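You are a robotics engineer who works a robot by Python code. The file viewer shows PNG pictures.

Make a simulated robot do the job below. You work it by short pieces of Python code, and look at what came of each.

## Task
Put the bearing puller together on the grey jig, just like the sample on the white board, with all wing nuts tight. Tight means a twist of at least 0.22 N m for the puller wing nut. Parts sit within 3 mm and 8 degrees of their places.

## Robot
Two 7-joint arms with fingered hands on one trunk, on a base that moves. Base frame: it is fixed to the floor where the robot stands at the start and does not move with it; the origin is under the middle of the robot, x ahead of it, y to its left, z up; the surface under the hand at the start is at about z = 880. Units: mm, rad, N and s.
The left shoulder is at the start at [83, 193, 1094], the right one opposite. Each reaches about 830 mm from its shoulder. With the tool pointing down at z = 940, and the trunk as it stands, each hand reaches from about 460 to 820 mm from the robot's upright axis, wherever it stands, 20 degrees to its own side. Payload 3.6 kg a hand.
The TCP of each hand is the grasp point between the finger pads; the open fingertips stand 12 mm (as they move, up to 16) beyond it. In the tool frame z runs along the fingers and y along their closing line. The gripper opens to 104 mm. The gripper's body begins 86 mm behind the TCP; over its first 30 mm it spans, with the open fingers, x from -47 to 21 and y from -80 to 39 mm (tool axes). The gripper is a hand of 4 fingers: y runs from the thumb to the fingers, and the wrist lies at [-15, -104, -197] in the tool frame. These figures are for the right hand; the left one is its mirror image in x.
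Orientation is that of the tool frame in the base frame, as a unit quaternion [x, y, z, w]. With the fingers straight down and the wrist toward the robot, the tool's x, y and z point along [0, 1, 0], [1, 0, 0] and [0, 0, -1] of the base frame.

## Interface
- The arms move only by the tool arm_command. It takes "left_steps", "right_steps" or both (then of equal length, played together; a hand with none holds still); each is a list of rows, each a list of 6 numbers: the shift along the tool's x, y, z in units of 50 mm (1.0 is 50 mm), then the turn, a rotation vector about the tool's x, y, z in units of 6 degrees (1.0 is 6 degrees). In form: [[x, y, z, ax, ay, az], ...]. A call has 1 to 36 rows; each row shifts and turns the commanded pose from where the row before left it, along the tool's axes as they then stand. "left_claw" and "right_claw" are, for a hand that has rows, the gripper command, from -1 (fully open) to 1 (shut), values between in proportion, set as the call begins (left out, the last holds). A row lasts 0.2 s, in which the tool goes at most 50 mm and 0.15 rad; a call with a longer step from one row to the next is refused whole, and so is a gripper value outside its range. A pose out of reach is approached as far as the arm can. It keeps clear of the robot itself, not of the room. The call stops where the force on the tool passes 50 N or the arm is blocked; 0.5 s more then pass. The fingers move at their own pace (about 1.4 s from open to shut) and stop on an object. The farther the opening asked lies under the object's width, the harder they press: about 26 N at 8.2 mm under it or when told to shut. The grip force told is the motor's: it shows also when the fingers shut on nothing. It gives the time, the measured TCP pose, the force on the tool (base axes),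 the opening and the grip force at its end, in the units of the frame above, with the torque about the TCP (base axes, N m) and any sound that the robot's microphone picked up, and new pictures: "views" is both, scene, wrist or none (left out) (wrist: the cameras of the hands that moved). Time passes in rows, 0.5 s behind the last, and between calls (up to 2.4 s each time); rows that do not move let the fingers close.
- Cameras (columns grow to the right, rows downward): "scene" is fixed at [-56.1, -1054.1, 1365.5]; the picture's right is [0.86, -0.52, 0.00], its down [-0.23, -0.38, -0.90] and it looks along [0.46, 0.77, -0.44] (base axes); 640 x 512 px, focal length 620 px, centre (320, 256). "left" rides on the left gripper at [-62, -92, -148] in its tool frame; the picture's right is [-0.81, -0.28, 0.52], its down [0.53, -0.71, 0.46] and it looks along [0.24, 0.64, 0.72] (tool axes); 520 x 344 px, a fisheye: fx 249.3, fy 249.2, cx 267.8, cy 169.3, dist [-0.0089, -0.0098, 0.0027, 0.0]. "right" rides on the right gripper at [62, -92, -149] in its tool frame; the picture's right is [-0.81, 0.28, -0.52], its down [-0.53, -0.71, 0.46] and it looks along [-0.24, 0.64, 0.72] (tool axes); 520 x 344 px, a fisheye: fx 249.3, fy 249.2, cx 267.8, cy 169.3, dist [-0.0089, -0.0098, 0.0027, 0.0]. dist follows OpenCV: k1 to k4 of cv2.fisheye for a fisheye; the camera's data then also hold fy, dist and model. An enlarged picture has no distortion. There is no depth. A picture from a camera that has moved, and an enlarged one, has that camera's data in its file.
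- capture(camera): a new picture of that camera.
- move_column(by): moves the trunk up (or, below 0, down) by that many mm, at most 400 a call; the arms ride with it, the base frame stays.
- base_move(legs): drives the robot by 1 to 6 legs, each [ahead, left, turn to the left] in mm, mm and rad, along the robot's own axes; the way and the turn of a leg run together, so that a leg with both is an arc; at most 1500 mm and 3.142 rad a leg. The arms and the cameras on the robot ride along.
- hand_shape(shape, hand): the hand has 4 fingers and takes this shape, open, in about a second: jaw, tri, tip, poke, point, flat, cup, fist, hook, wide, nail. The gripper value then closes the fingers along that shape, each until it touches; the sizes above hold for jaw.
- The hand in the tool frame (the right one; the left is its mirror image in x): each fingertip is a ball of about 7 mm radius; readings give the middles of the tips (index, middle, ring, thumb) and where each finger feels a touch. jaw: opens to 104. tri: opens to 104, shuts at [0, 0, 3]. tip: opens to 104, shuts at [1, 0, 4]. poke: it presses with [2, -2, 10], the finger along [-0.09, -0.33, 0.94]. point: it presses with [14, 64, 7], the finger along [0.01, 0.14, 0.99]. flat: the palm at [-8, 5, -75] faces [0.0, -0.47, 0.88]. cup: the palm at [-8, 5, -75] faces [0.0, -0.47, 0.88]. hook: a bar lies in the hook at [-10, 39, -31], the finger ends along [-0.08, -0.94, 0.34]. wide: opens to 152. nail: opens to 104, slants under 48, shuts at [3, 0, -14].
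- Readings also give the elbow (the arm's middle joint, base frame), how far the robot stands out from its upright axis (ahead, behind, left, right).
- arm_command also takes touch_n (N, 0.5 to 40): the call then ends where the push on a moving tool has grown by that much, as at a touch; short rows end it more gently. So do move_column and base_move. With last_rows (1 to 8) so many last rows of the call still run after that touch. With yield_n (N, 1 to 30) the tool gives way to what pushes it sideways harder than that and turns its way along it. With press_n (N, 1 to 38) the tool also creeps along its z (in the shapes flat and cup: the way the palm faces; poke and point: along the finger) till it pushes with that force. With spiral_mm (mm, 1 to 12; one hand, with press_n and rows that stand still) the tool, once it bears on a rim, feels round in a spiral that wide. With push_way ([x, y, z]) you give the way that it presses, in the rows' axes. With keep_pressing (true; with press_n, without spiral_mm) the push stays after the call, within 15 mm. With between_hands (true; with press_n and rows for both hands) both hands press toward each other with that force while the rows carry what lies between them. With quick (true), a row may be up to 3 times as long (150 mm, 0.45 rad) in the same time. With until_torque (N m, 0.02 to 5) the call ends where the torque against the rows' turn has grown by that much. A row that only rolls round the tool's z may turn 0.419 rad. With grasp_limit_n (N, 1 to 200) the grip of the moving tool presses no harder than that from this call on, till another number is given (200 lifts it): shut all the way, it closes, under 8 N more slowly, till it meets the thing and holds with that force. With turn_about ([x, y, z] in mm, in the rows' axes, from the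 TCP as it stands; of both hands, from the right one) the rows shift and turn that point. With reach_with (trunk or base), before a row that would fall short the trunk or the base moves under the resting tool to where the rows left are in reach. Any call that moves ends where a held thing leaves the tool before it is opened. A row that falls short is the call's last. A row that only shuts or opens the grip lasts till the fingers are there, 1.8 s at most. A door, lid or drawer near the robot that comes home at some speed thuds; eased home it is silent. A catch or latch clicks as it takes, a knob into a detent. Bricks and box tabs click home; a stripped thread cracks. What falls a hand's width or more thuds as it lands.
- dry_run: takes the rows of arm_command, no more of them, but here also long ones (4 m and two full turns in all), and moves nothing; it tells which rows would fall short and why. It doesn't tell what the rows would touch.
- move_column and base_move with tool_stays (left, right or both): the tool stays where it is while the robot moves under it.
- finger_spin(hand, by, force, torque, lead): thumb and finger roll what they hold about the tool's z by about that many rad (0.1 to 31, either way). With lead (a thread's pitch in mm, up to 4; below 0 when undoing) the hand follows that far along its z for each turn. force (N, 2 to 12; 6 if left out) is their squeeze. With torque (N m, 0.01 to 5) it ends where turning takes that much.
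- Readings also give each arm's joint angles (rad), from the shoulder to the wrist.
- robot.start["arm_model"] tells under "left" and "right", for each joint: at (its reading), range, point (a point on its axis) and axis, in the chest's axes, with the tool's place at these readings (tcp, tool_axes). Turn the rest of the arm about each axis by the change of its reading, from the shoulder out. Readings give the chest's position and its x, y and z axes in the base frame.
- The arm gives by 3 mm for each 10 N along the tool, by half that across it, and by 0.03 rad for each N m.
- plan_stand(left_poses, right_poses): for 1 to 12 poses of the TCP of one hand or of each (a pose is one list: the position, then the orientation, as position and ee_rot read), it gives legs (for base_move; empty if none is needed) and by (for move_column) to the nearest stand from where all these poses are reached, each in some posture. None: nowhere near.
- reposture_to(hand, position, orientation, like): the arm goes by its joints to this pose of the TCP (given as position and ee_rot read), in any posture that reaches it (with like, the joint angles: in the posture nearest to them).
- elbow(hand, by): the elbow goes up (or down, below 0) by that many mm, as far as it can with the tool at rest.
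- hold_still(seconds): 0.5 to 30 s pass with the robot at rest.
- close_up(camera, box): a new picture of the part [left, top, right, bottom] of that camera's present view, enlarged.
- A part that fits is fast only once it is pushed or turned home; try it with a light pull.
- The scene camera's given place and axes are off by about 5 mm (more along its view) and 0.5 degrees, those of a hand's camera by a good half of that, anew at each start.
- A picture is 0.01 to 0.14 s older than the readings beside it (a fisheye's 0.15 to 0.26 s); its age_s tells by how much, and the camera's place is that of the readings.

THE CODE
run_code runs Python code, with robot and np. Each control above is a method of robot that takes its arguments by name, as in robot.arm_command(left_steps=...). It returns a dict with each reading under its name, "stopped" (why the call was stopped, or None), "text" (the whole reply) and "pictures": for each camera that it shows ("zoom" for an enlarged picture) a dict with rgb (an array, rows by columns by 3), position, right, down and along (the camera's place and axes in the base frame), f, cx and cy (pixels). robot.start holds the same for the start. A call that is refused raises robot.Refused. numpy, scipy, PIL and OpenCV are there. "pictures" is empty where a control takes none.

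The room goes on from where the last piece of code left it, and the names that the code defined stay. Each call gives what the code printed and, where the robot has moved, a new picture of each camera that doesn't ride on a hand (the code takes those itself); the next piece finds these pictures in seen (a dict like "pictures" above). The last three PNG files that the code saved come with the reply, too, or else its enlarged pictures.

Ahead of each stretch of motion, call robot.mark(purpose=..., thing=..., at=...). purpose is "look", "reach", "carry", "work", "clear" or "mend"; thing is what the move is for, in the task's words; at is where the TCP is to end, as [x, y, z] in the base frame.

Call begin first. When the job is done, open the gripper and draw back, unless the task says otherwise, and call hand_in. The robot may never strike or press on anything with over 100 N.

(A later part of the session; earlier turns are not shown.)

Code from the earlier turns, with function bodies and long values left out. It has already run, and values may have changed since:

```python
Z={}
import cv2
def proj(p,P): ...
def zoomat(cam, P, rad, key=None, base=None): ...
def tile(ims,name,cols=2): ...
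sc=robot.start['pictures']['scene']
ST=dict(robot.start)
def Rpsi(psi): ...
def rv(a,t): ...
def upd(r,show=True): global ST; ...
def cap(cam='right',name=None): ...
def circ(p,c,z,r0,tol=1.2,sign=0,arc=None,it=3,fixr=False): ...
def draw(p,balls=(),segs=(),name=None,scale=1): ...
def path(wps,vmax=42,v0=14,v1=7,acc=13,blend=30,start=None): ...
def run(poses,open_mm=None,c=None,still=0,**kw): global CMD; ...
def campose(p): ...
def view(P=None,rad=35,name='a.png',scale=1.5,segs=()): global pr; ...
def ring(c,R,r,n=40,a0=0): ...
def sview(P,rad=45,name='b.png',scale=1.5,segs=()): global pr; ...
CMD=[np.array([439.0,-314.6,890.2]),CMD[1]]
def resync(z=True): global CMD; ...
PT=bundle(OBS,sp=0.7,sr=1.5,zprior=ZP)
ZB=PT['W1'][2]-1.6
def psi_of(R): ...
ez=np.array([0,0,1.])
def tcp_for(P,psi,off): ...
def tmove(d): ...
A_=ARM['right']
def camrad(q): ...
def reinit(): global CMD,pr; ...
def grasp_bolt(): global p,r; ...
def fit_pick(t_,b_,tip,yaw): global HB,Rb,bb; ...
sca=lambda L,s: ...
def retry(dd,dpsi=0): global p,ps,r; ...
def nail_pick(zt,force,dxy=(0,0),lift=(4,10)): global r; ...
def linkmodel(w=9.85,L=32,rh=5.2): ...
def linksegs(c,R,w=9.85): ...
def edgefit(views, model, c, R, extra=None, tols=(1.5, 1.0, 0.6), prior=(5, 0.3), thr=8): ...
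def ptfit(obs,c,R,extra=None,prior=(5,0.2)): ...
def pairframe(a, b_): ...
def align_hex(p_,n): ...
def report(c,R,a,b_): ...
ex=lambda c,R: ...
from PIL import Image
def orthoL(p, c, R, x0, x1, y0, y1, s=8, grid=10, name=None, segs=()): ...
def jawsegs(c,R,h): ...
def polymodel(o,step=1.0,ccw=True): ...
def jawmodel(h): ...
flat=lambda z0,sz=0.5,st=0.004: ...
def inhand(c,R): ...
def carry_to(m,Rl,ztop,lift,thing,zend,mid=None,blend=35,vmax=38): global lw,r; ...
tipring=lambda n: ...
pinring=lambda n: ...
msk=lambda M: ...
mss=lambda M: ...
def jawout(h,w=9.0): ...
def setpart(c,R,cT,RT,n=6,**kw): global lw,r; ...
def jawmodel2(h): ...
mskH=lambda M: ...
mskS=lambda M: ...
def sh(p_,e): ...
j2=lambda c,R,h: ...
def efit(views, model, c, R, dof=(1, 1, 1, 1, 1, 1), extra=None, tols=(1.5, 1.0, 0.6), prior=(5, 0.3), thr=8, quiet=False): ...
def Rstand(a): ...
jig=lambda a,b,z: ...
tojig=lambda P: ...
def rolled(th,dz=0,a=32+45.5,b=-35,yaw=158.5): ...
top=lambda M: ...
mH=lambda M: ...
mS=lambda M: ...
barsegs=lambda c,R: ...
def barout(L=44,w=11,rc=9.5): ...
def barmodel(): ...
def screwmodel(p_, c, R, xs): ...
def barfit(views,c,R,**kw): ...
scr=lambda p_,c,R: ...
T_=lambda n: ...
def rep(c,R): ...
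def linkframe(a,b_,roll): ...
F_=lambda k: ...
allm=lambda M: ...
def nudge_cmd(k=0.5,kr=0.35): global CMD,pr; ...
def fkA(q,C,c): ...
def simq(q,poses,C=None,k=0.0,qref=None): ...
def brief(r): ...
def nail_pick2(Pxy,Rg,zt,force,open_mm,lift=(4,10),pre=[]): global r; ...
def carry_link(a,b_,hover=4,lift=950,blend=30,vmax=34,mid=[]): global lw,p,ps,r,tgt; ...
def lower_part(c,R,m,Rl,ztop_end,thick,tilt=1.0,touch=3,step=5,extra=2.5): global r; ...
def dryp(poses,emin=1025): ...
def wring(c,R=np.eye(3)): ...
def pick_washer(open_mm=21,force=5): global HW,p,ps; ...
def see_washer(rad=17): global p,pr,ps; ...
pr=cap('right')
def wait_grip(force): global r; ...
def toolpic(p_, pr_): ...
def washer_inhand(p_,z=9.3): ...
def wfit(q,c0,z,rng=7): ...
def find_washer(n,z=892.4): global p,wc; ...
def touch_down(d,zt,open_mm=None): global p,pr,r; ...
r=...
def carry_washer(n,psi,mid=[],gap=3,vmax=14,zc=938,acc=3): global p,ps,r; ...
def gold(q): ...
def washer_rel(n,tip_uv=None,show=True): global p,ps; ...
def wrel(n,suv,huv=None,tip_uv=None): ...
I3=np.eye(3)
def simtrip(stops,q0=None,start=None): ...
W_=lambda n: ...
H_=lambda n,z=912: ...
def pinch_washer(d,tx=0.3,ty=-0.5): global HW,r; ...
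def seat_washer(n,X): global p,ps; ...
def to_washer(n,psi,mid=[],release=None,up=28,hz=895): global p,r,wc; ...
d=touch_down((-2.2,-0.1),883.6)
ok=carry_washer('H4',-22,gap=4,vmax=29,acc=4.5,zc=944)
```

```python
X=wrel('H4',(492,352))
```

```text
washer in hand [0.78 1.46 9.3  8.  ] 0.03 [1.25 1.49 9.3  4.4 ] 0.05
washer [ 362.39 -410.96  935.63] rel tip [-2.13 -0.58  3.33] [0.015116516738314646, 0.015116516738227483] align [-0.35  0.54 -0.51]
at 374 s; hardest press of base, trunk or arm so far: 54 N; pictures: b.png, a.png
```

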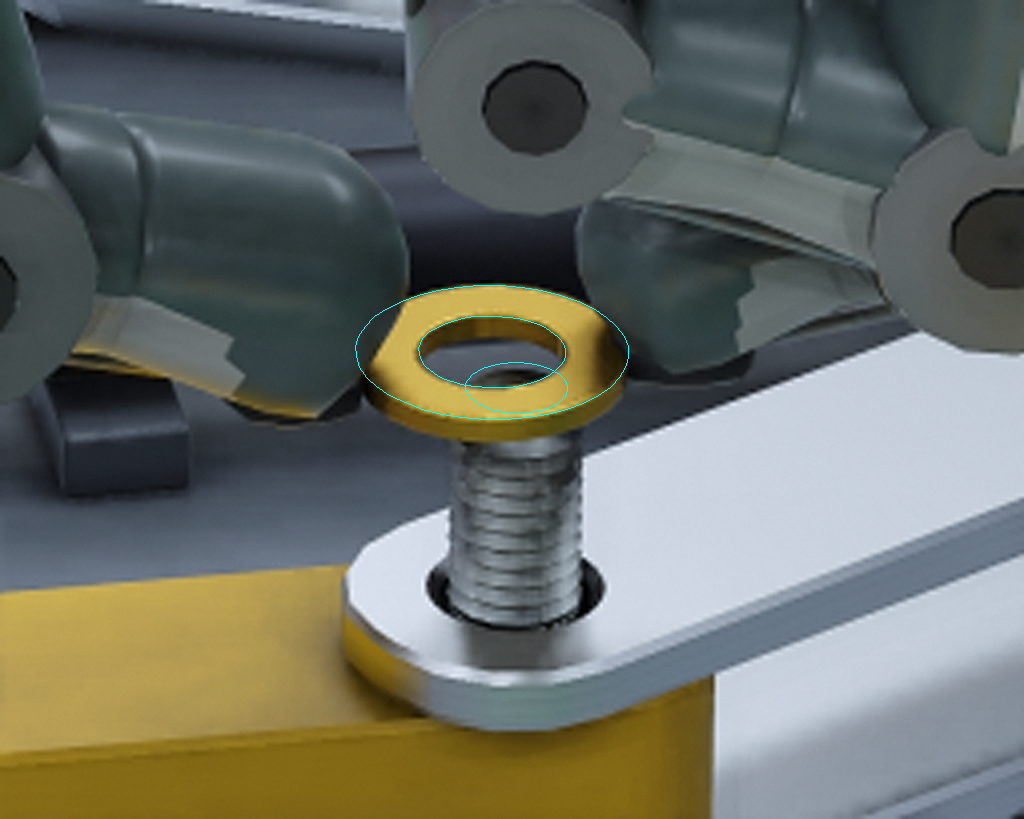

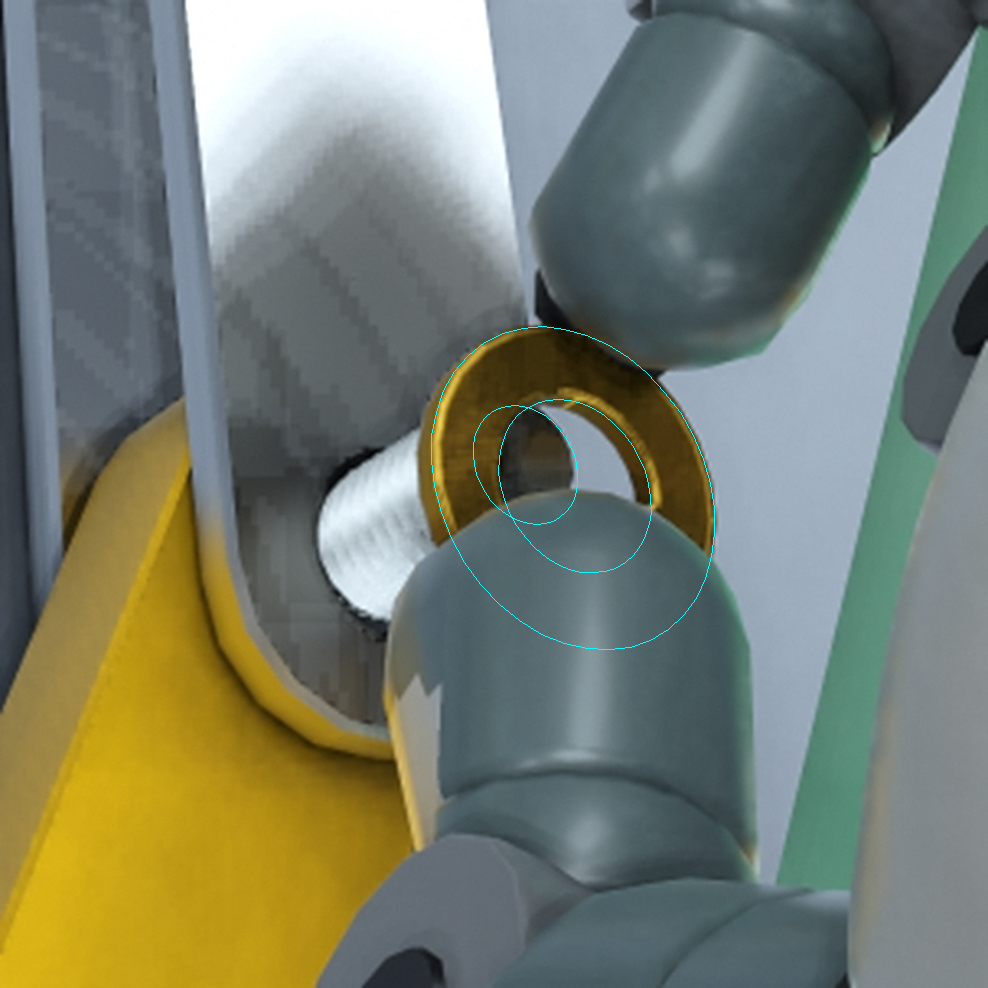

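```python
seat_washer('H4',X+[-0.1,0.2,0.4])
```

```text
dry: 9 every row is in reach | elbow low 1082 clear 107 end [  -2. -279. 1082.] camrad 90 margin 0.16
t 376.2 pos [ 366.7 -413.7  911.8] psi -22.18 err [-1.07 -1.92 -0.17] [-1.1  1.7 -3.1] F [-1.0, 0.1, 0.8] T [0.0, -0.01, 0.02] open 9.4 grip 2.6 elbow z 1076.8 stop stopped in row 9 (right hand): the force on the tool changed by as much as was asked; the commanded pose now lies on the row's line, as far along as the tool got
  tips [3.0, 10.4, -14.2] [2.5, -14.0, -14.6] q [2.21, 2.405, -1.513, 2.08, 1.513, -1.035, 0.11]
   right_touch : [[0.9, 6.7, -8.4], None, None, [0.1, -8.5, -6.2]]
left to go -1.974061782806075
campose [ 365.14 -414.05  913.04]
at 376 s; hardest press of base, trunk or arm so far: 54 N; pictures: scene, b.png, a.png
```

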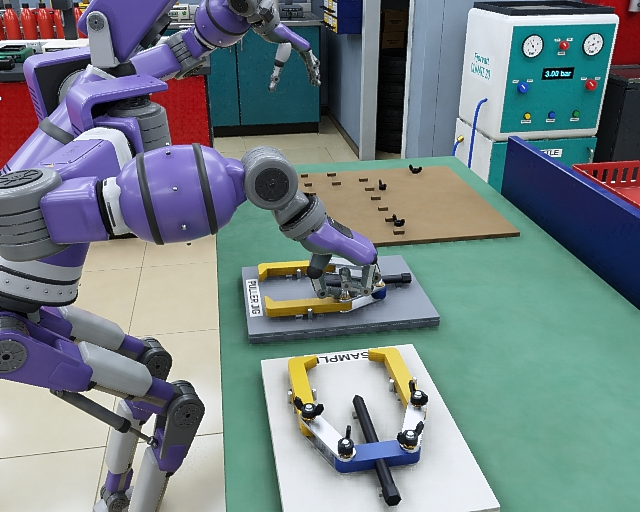

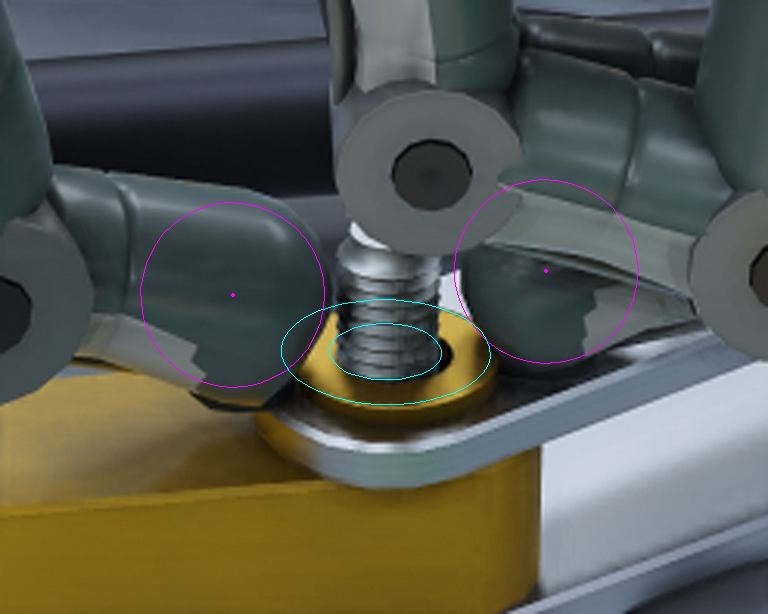

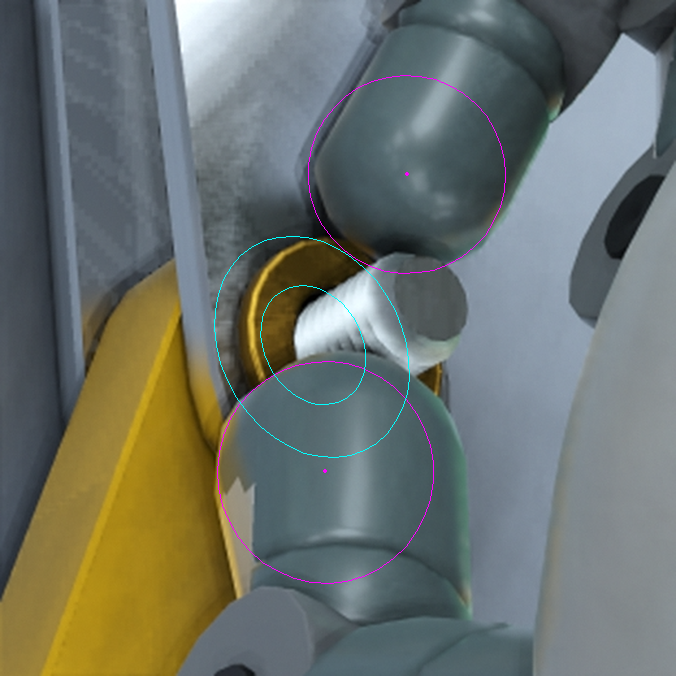

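```python
ims=[Image.fromarray(Z[k]['rgb']).resize((520,520)) if Z[k]['rgb'].shape[0]==Z[k]['rgb'].shape[1] else Image.fromarray(Z[k]['rgb']) for k in ('v8N1','v9N2','vAN3','vAN4')]
tile(ims,'a.png')
ims=[]
for k in ('N2','N3','N4'):
    q=zoomat('scene',PT[k]+[0,0,9],26,base=sc,key='s2'+k); ims.append(Image.fromarray(q['rgb']))
q=robot.close_up(camera='scene',box=[390,415,430,455])['pictures']['zoom']; ims.append(Image.fromarray(q['rgb']))
tile(ims,'b.png')
```

```text
at 376 s; hardest press of base, trunk or arm so far: 54 N; pictures: a.png, b.png
```

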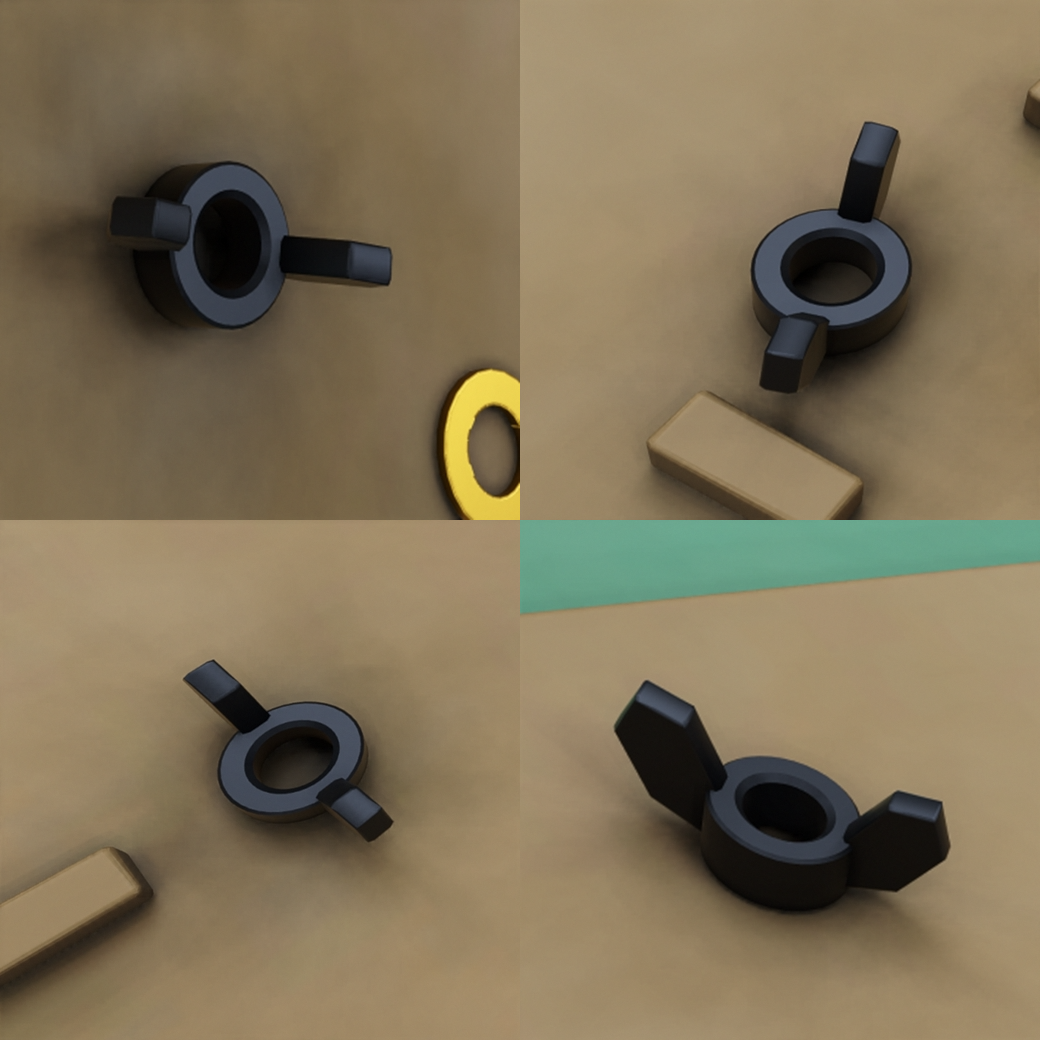

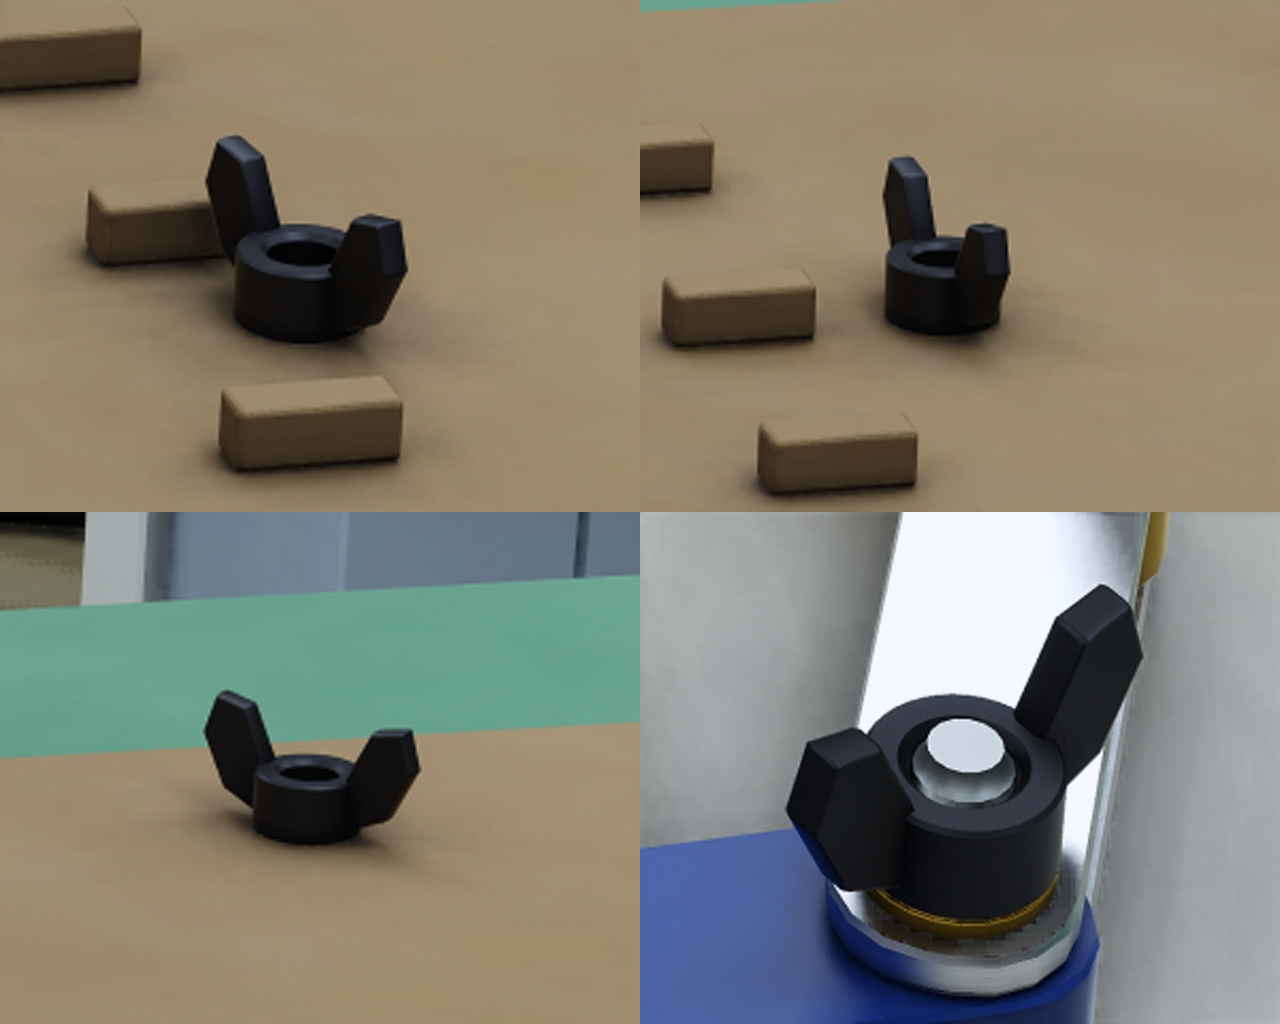

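```python
WP=np.array([(7.2,9),(11.8,18),(16.5,18),(18.5,13),(13,3.5),(8,2.5)])
def nutsegs(c,a,R=None,hh=9,wp=None):
    wp=WP if wp is None else wp; R=(I3 if R is None else R)@rv(ez,np.radians(a)); c=np.array(c,float); S=[ring(c,R,8),ring(c+R@[0,0,hh],R,8),ring(c+R@[0,0,hh],R,5.2)]
    for s in (1,-1):
        for t in (2,-2): S.append([c+R@[s*x,t,z] for x,z in wp])
        for x,z in wp[:4]: S.append([c+R@[s*x,t,z] for t in (2,-2)])
    return S
NA=dict(N1=82,N2=91,N3=81,N4=113)
ims=[]
for k,n in (('v8N1','N1'),('v9N2','N2'),('vAN4','N4'),('s2N4','N4')): ims.append(draw(F_(k),(),nutsegs(PT[n],NA[n]),scale=1.2))
tile(ims,'a.png')
def psirange(n,z=940,psi0=10):
    P=PT[n]*[1,1,0]+[0,0,z]; pp=path([((CMD[0][0],CMD[0][1],950),CMD[1]),(P,psi0)]); q0=simq(ST['right_joint angles'],pp)[-1][0]
    for s in (1,-1):
        ps_=psi0+s*np.arange(10,190,10); o=simq(q0,[(P,Rpsi(a)) for a in ps_]); t=''
        for a,(q,el) in zip(ps_,o):
            m=np.minimum(q-A_.lo,A_.hi-q); t+=' %d:(e%d c%d m%.2f j%d)'%(a,el[2],camrad(q),m.min(),m.argmin()+1)
            if m.min()<-0.1: break
        print(n,t)
for n in ('H4','H3','H2','H1'): psirange(n,psi0=20)
```

```text
H4  30:(e1063 c58 m0.37 j2) 40:(e1065 c46 m0.42 j6) 50:(e1067 c36 m0.32 j6) 60:(e1071 c29 m0.22 j6) 70:(e1074 c29 m0.13 j6) 80:(e1077 c34 m0.04 j6) 90:(e1081 c42 m-0.04 j6) 100:(e1083 c51 m-0.11 j6)
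H4  10:(e1065 c79 m0.27 j2) 0:(e1070 c86 m0.22 j2) -10:(e1077 c90 m0.19 j2) -20:(e1086 c91 m0.17 j2) -30:(e1094 c87 m0.16 j2) -40:(e1101 c80 m0.17 j2) -50:(e1106 c71 m0.19 j2) -60:(e1111 c61 m0.23 j2) -70:(e1115 c54 m0.23 j4) -80:(e1118 c52 m0.23 j4) -90:(e1119 c56 m0.25 j4) -100:(e1119 c63 m0.19 j6) -110:(e1117 c71 m0.07 j6) -120:(e1114 c78 m-0.03 j6) -130:(e1111 c84 m-0.12 j6)
H3  30:(e1073 c65 m0.53 j2) 40:(e1074 c54 m0.51 j6) 50:(e1077 c43 m0.40 j6) 60:(e1080 c35 m0.30 j6) 70:(e1083 c32 m0.20 j6) 80:(e1087 c35 m0.10 j6) 90:(e1090 c43 m0.01 j6) 100:(e1092 c51 m-0.07 j6) 110:(e1094 c60 m-0.14 j6)
H3  10:(e1076 c84 m0.44 j2) 0:(e1080 c89 m0.40 j2) -10:(e1086 c91 m0.37 j2) -20:(e1093 c89 m0.36 j2) -30:(e1098 c83 m0.36 j2) -40:(e1102 c75 m0.38 j2) -50:(e1105 c66 m0.36 j4) -60:(e1107 c58 m0.34 j4) -70:(e1108 c54 m0.34 j4) -80:(e1109 c56 m0.34 j6) -90:(e1107 c62 m0.22 j6) -100:(e1106 c69 m0.10 j6) -110:(e1103 c76 m-0.01 j6) -120:(e1101 c82 m-0.10 j6)
H2  30:(e1075 c77 m0.53 j2) 40:(e1075 c67 m0.58 j2) 50:(e1077 c56 m0.54 j6) 60:(e1079 c46 m0.44 j6) 70:(e1082 c38 m0.34 j6) 80:(e1085 c33 m0.24 j6) 90:(e1088 c34 m0.15 j6) 100:(e1091 c40 m0.06 j6) 110:(e1093 c47 m-0.02 j6) 120:(e1095 c55 m-0.09 j6) 130:(e1096 c62 m-0.15 j6)
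H2  10:(e1081 c89 m0.45 j2) 0:(e1085 c91 m0.42 j2) -10:(e1091 c89 m0.37 j4) -20:(e1095 c83 m0.31 j4) -30:(e1098 c75 m0.26 j4) -40:(e1101 c66 m0.22 j4) -50:(e1102 c59 m0.20 j4) -60:(e1103 c56 m0.20 j4) -70:(e1103 c58 m0.21 j4) -80:(e1102 c64 m0.17 j6) -90:(e1101 c72 m0.05 j6) -100:(e1099 c79 m-0.06 j6) -110:(e1097 c84 m-0.15 j6)
H1  30:(e1067 c80 m0.36 j2) 40:(e1066 c71 m0.41 j2) 50:(e1066 c61 m0.46 j2) 60:(e1068 c51 m0.47 j6) 70:(e1070 c41 m0.38 j6) 80:(e1074 c34 m0.30 j6) 90:(e1077 c31 m0.21 j6) 100:(e1080 c32 m0.13 j6) 110:(e1083 c37 m0.05 j6) 120:(e1085 c44 m-0.02 j6) 130:(e1088 c51 m-0.08 j6) 140:(e1089 c58 m-0.14 j6)
H1  10:(e1075 c90 m0.28 j4) 0:(e1082 c91 m0.21 j4) -10:(e1088 c88 m0.14 j4) -20:(e1094 c81 m0.08 j4) -30:(e1098 c72 m0.03 j4) -40:(e1102 c62 m-0.01 j4) -50:(e1106 c55 m-0.03 j4) -60:(e1109 c55 m-0.04 j4) -70:(e1110 c60 m-0.03 j4) -80:(e1109 c69 m-0.00 j4) -90:(e1107 c77 m-0.02 j6) -100:(e1104 c83 m-0.12 j6)
at 376 s; hardest press of base, trunk or arm so far: 54 N; pictures: a.png
```

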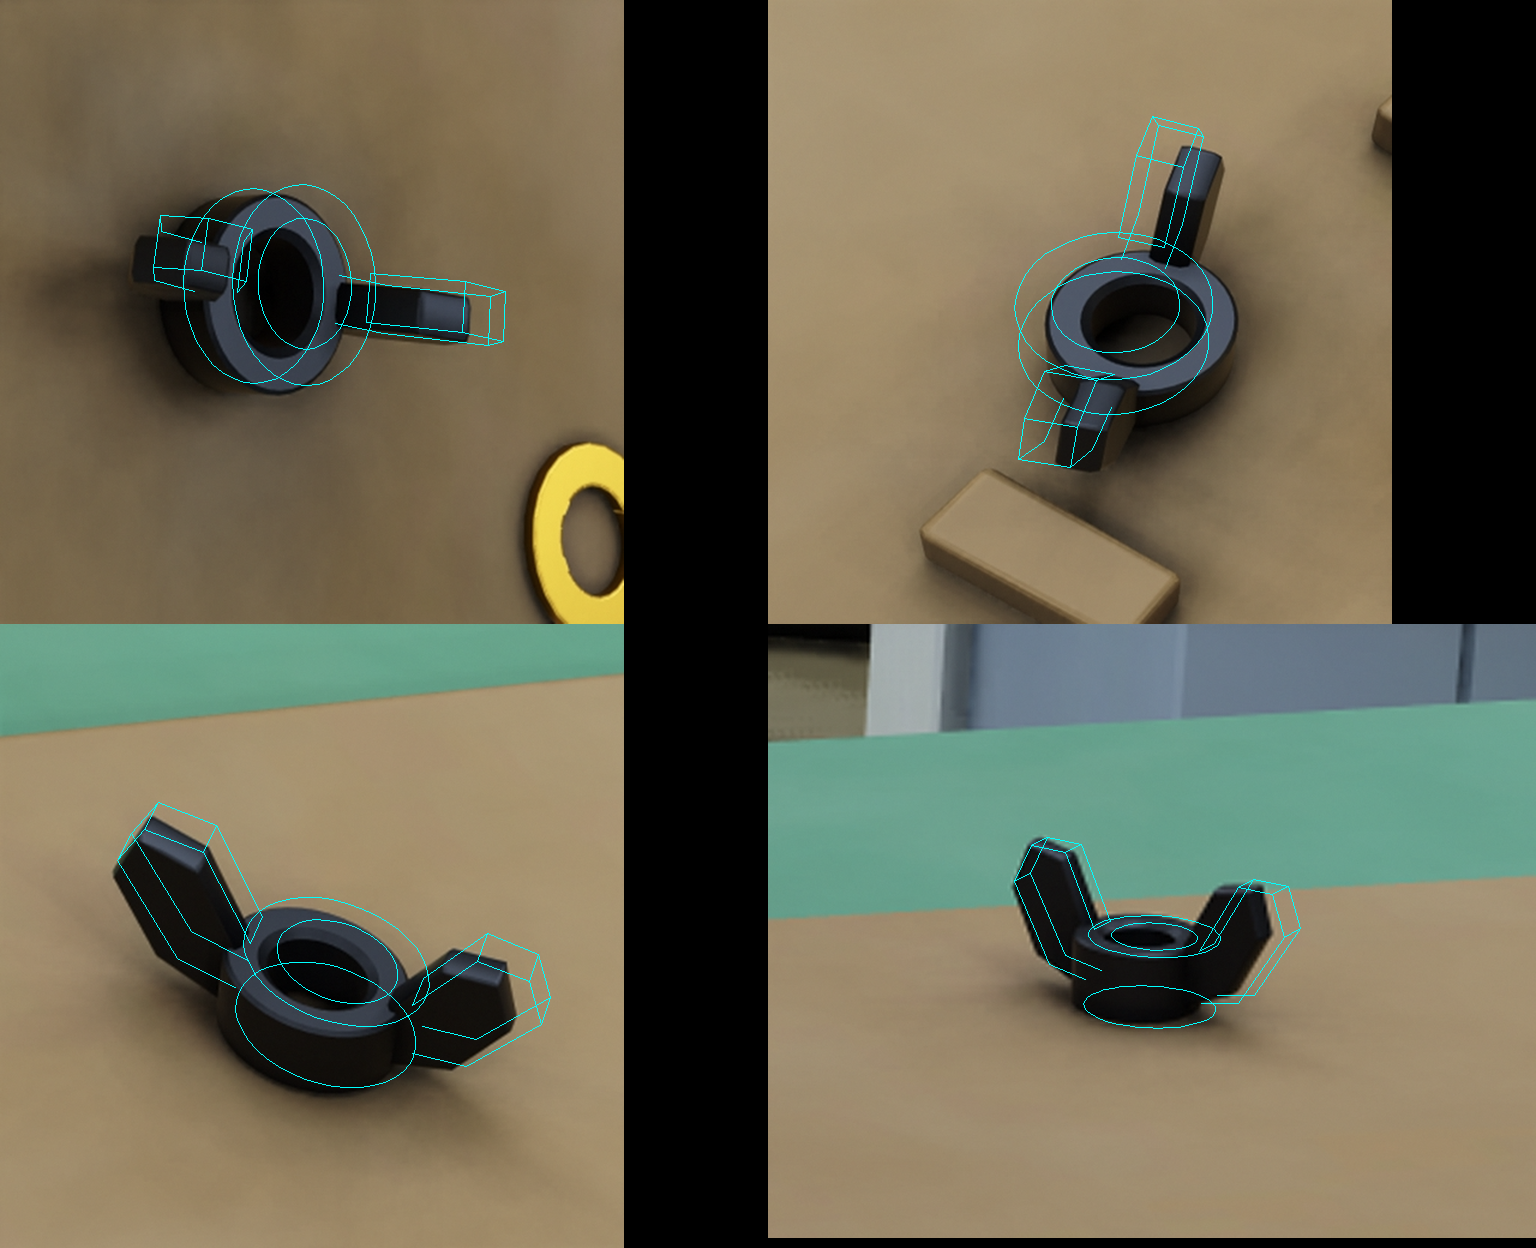

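```python
WP=np.array([(7,8.8),(11,17.5),(15.5,17.5),(17.5,12.8),(12.5,3.3),(7.7,2.5)])
def nutsegs(c,a,R=None,hh=8.8):
    R=(I3 if R is None else R)@rv(ez,np.radians(a)); c=np.array(c,float); S=[ring(c,R,7.75),ring(c+R@[0,0,hh],R,7.75),ring(c+R@[0,0,hh],R,5.1)]
    for s in (1,-1):
        for t in (1.8,-1.8): S.append([c+R@[s*x,t,z] for x,z in WP])
        for x,z in WP[:4]: S.append([c+R@[s*x,t,z] for t in (1.8,-1.8)])
    return S
TC=np.array([1.,-1,0])
psi=33; G=tcp_for(PT['N1'],psi,TC); U=CMD[0]+[0,0,30]; Hv=np.array([G[0],G[1],934.])
pp=path([(U,CMD[1]),((G[0]-12,G[1]-45,946),psi),(Hv,psi)],v0=8,v1=5,acc=11)
if dryp(pp+[(np.array([G[0],G[1],900]),Rpsi(psi))]):
    robot.mark(purpose='clear',thing='washer',at=U.tolist()); r=run([],open_mm=25,still=1)
    robot.mark(purpose='reach',thing='wing nut',at=[float(G[0]),float(G[1]),902.5])
    r=run(pp)
    if not r['stopped']:
        r=robot.hand_shape(shape='tip',hand='right'); upd(r,False); brief(r); nudge_cmd(0.8)
        p=view(P=PT['N1']+[0,0,9],rad=26,scale=1.6,segs=nutsegs(PT['N1'],82))
        c=PT['H4']*[1,1,0]+[0,0,921.2]; ps=zoomat('scene',c,24,base=sc); draw(ps,(),[],name='b.png',scale=1.0)
```

```text
dry: 15 every row is in reach | elbow low 1081 clear 66 end [ 233. -351. 1092.] camrad 85 margin 0.10
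t 377.7 pos [ 366.7 -413.7  911.7] psi -22.18 err [-1.07 -1.92 -0.1 ] [-1.1  1.7 -3.1] F [-0.1, 0.0, -0.4] T [-0.03, -0.01, -0.01] open 26.3 grip 0.0 elbow z 1076.8 stop None
  tips [2.2, 20.2, -14.2] [2.4, -20.5, -15.1] q [2.21, 2.405, -1.513, 2.08, 1.513, -1.035, 0.112]
   right_mean force : [-0.05, -0.08, 0.4]
t 381.0 pos [522.3 -85.1 934.5] psi 32.77 err [-0.88 -1.41  0.5 ] [-1.8  1.  -4. ] F [-1.0, 0.0, 0.0] T [-0.02, 0.01, 0.0] open 25.1 grip 0.2 elbow z 1097.4 stop None
  tips [2.2, 20.2, -14.2] [2.4, -20.5, -15.1] q [2.108, 1.592, -1.365, 2.403, 1.503, -1.066, 0.321]
t 381.9 pos [522.4 -85.4 934.7] psi 32.77 err [-0.78 -1.71  0.7 ] [-1.8  1.  -4. ] F [-1.2, -0.1, -0.1] T [-0.02, 0.03, 0.0] open 94.4 grip 0.0 elbow z 1097.4 stop None
  tips [0.2, 55.9, 3.3] [1.0, -57.0, 2.1] q [2.108, 1.592, -1.365, 2.403, 1.504, -1.065, 0.321]
at 383 s; hardest press of base, trunk or arm so far: 54 N; pictures: scene, a.png, b.png
```

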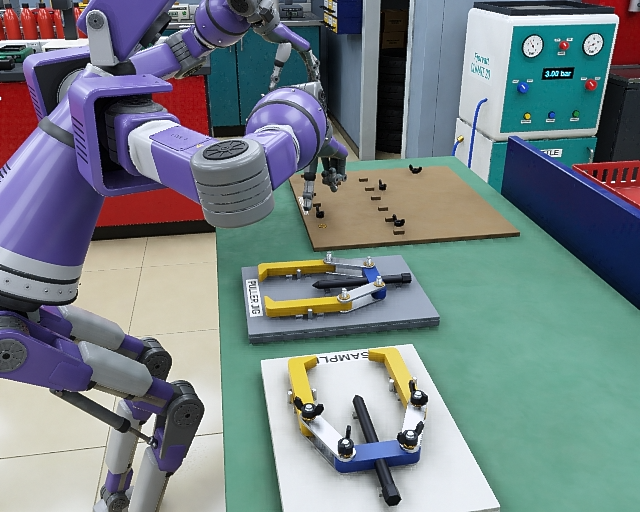

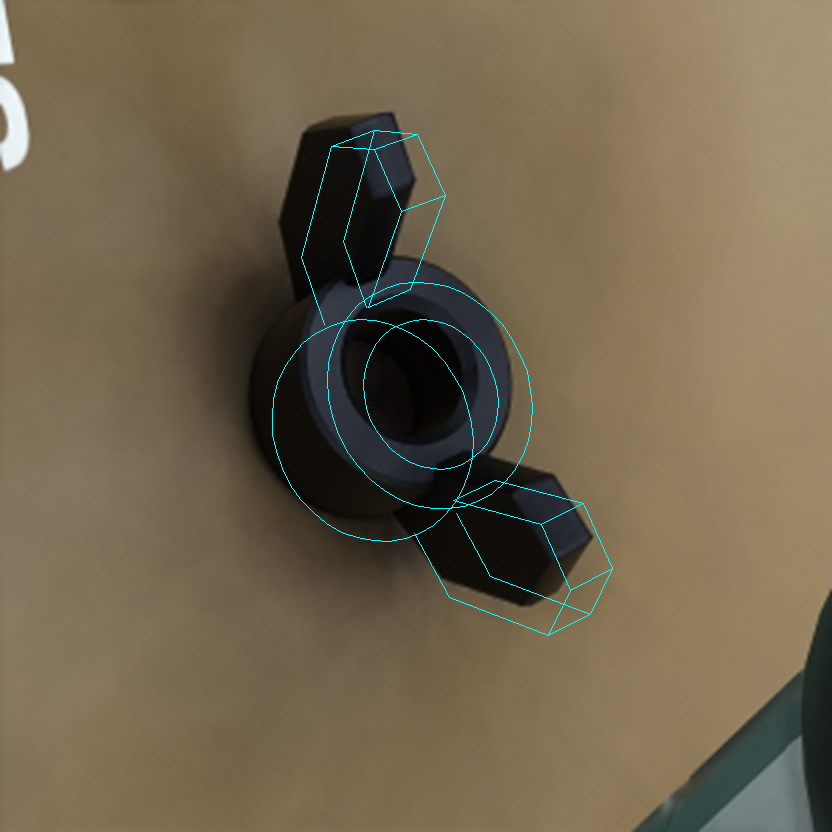

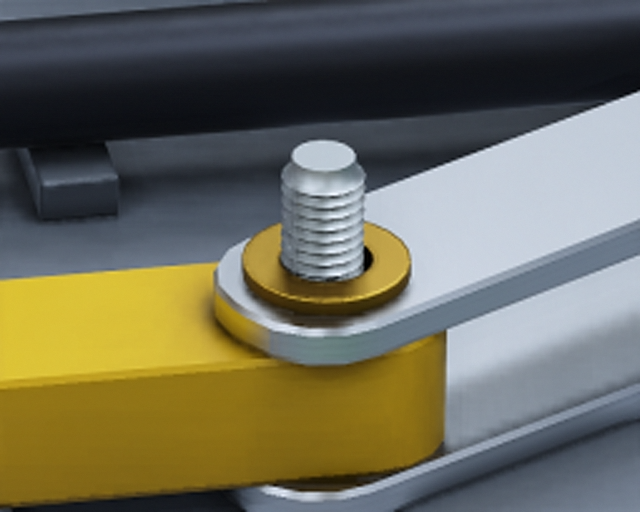

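```python
from scipy.optimize import minimize
def nutmask(q,c,a,R=None,ss=1):
    R=(I3 if R is None else R)@rv(ez,np.radians(a)); c=np.array(c,float); Hh,Ww=q['rgb'].shape[:2]; M=np.zeros((Hh,Ww),np.uint8)
    th=np.linspace(0,2*np.pi,40,endpoint=False); cy=np.concatenate([np.stack([7.75*np.cos(th),7.75*np.sin(th),np.full(40,z)],1) for z in (0.1,8.7)])
    parts=[cy]+[np.array([[s*x,t,z] for x,z in WP for t in (1.8,-1.8)]) for s in (1,-1)]
    for P in parts:
        uv=proj(q,c+P@R.T); h=cv2.convexHull((uv*16).astype(np.int32)); cv2.fillConvexPoly(M,h,255,cv2.LINE_AA,4)
    return M.astype(np.float32)/255
def nutfit(q,c,a,thr=None,dz=False,R=None,ign=None):
    g=q['rgb'].astype(np.float32); br=g.max(2); blue=g[...,2]-g[...,0]
    D=((br<(thr or 42))|((blue>4)&(br<125)&(g[...,2]>=g[...,1]))).astype(np.float32); Wt=np.ones_like(D) if ign is None else 1-ign
    x=np.zeros(4)
    for sg in (8,2):
        Db=cv2.GaussianBlur(D,(0,0),sg)
        f=lambda x:-((nutmask(q,np.array(c)+[x[0],x[1],x[3]*dz],a+3*x[2],R)*(2*Db-1)*Wt).sum())
        x=minimize(f,x,method='Nelder-Mead',options=dict(initial_simplex=np.vstack([x,x+np.eye(4)*sg/6]),xatol=0.02,fatol=1,maxfev=300)).x
    return np.array(c)+[x[0],x[1],x[3]*dz],a+3*x[2]
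nc,na=nutfit(p,PT['N1'],82); c2,e2=circ(p,nc,ZB+8.8,5.1,tol=1.0); c3,e3=circ(p,nc,ZB+8.8,7.7,tol=0.8); print(nc,na,c2,e2,c3,e3)
P_,R_=campose(pr); print('in tool',R_.T@(nc-P_),P_,CMD[0])
draw(p,(),nutsegs(nc,na),name='a.png',scale=1.6);
```

```text
[520.99 -81.11 890.86] 82.90676950424508 [521.34 -81.18 899.66   5.2 ] 0.01837484555544311 [521.44 -81.21 899.66   7.71] 0.052779502917107646
in tool [ 4.21  1.72 44.76] [521.95 -85.45 935.63] [522.38 -85.08 934.93]
at 383 s; hardest press of base, trunk or arm so far: 54 N; pictures: a.png
```

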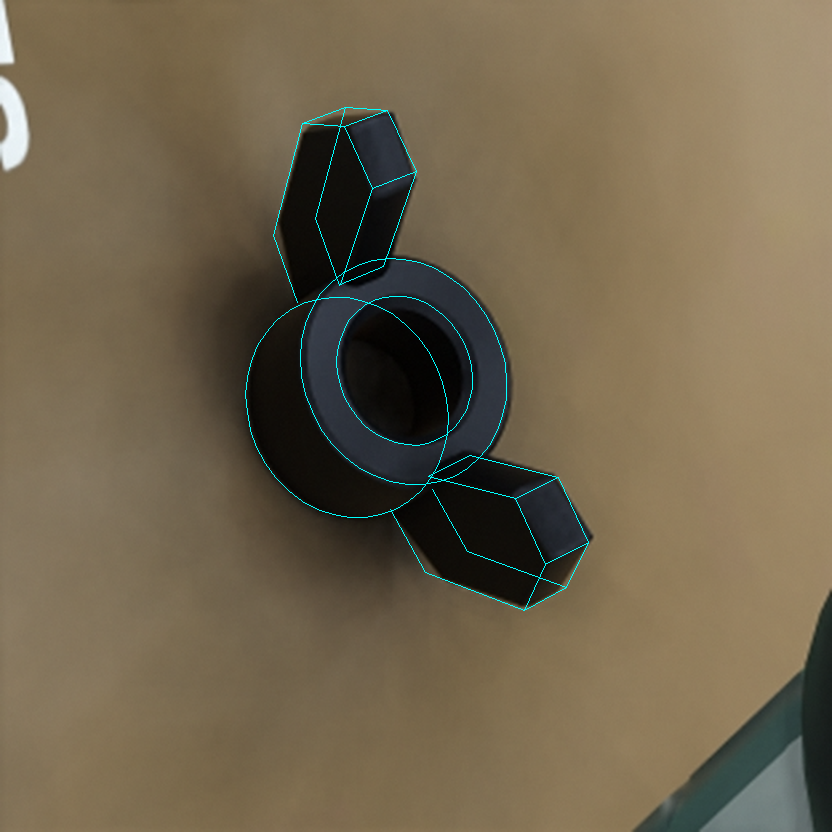

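```python
def nut_down(nc,open_mm=28,zs=(931,926,920,914,909,905.5,903.3,901.8,900.5,899)):
    global r,p,pr
    P_,R_=campose(pr); d=R_.T@(nc-P_)-TC; G=tmove((d[0],d[1],0)); R0=Rpsi(psi_of(CMD[1]))
    pp=[(np.array([G[0],G[1],z]),R0) for z in zs if z<CMD[0][2]-1]
    if not dryp(pp): return
    r=run(pp,touch_n=1.5,open_mm=open_mm)
    if r['stopped']: resync()
    pr=cap('right'); P_,R_=campose(pr); print('campose',P_)
nut_down(np.array([521.3,-81.2,ZB]))
p=view(P=PT['N1']+[0,0,9],rad=24,scale=1.6,segs=nutsegs((521.3,-81.2,ZB),83)); ps=sview(PT['N1']+[0,0,9],28,scale=1.3)
```

```text
dry: 10 every row is in reach | elbow low 1092 clear 67 end [ 234. -350. 1093.] camrad 85 margin 0.09
t 387.8 pos [523.2 -80.5 901.8] psi 32.77 err [-0.02  0.49  2.8 ] [ 0.  0. -3.] F [0.5, 0.3, 0.2] T [-0.01, -0.02, 0.04] open 27.8 grip 0.1 elbow z 1095.3 stop stopped in row 9 (right hand): the force on the tool changed by as much as was asked; the commanded pose now lies on the row's line, as far along as the tool got
  tips [-0.3, 21.5, 3.9] [-0.1, -22.4, 3.4] q [2.026, 1.585, -1.417, 2.419, 1.382, -0.979, 0.36]
   right_touch : [[2.5, 22.7, 12.6], None, None, None]
campose [522.57 -81.3  903.69]
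campose [522.57 -81.3  903.69]
at 388 s; hardest press of base, trunk or arm so far: 54 N; pictures: scene, a.png, b.png
```

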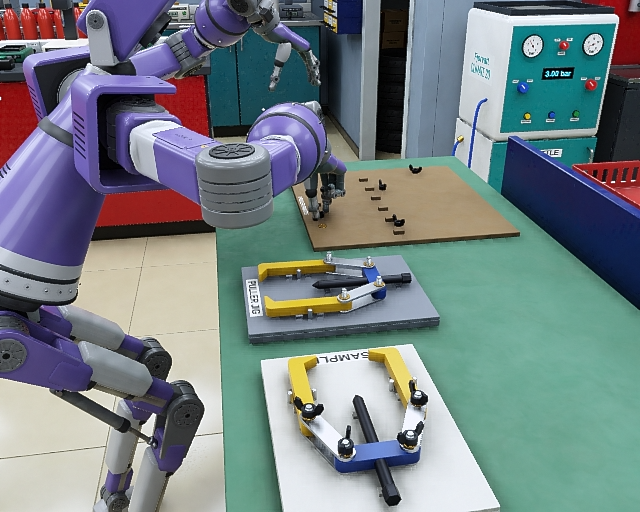

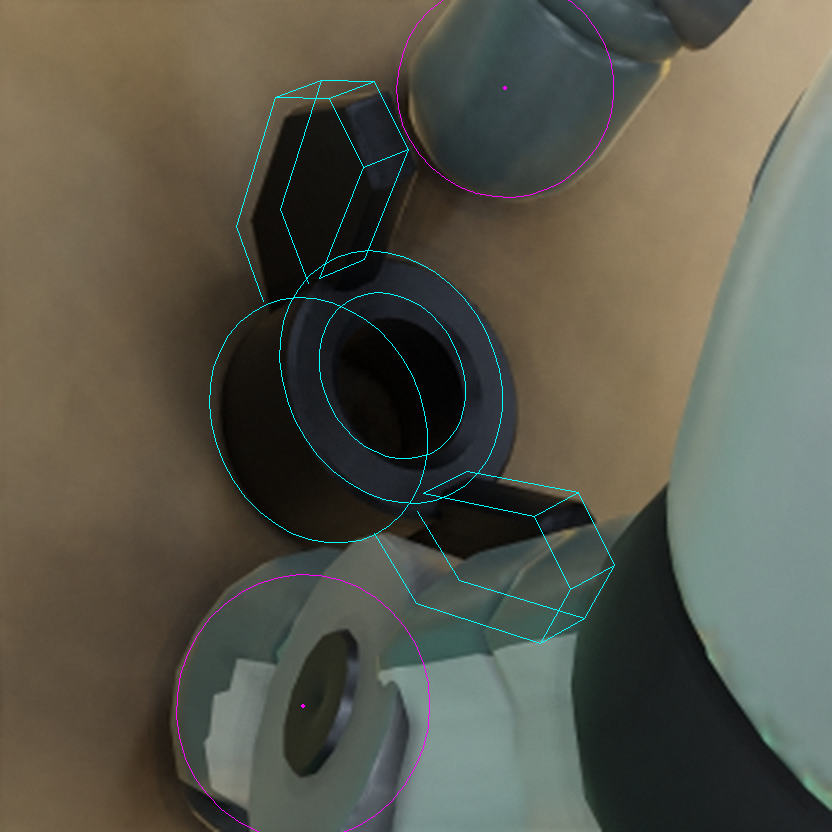

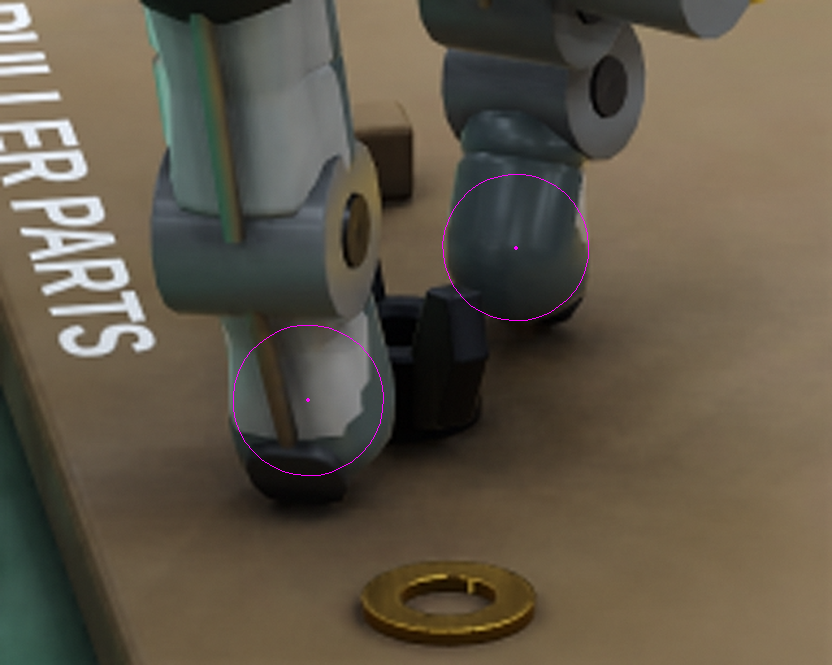

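```python
def nut_intool(zb=12.6,c0=(0,0),tol=2.0):
    q=toolpic(p,pr); c1,e1=circ(q,c0,-zb+8.8,5.15,tol=tol,fixr=True); c2,e2=circ(q,c1,-zb+8.8,7.7,tol=0.9,fixr=True)
    print('nut in tool',round(c1[0],2),round(-c1[1],2),round(e1,2),'|',round(c2[0],2),round(-c2[1],2),round(e2,2)); return q,np.array([c1[0],-c1[1],zb])
q,HN=nut_intool(); draw(q,(),nutsegs((HN[0],-HN[1],-12.6),83-(32.8+90)),name='a.png',scale=1.6);
```

```text
nut in tool -0.23 -1.21 0.08 | -0.19 -1.1 0.07
at 388 s; hardest press of base, trunk or arm so far: 54 N; pictures: a.png
```

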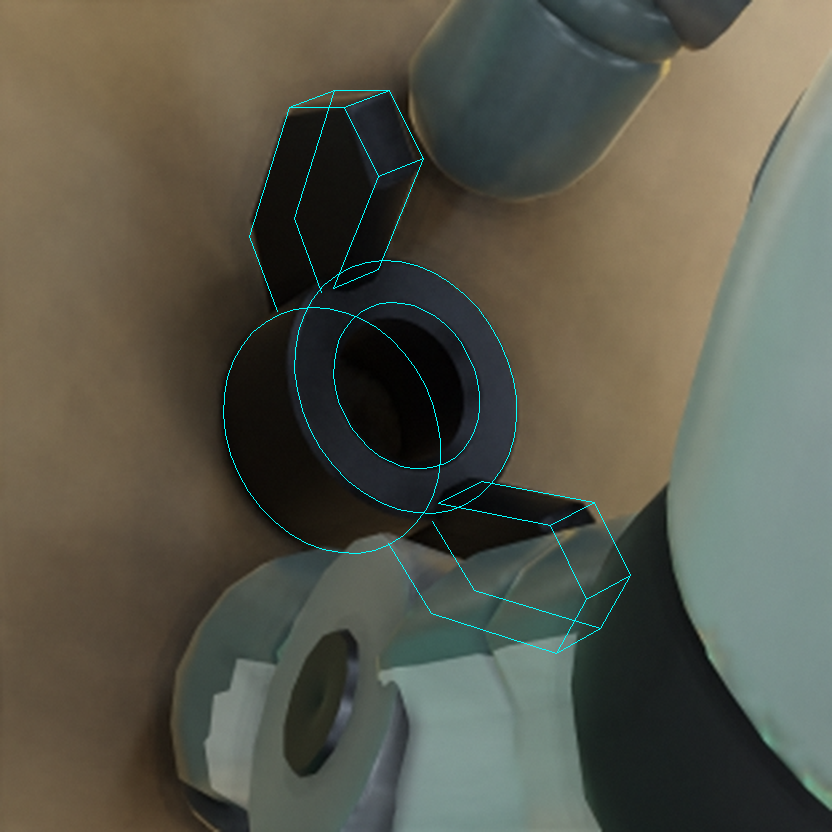

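```python
robot.mark(purpose='reach',thing='wing nut',at=CMD[0].tolist())
wait_grip(4)
p=view(P=PT['N1']+[0,0,9],rad=24,scale=1.6); ps=sview(PT['N1']+[0,0,9],28,scale=1.3); q,HN=nut_intool(tol=1.5)
```

```text
t 389.3 pos [523.3 -80.3 901.9] psi 32.77 err [0.08 0.69 0.1 ] [ 1.   1.8 -3. ] F [1.4, 0.5, 0.7] T [0.08, -0.03, 0.04] open 10.4 grip 4.1 elbow z 1095.3 stop None
  tips [1.1, 13.8, 3.8] [-0.1, -13.2, 3.1] q [2.026, 1.587, -1.417, 2.419, 1.382, -0.977, 0.361]
   right_touch : [[1.9, 9.5, 6.8], None, None, [-1.4, -7.0, 3.5]]
campose [522.59 -81.06 903.81]
nut in tool -0.24 0.53 0.25 | 0.04 0.15 0.24
at 389 s; hardest press of base, trunk or arm so far: 54 N; pictures: scene, a.png, b.png
```

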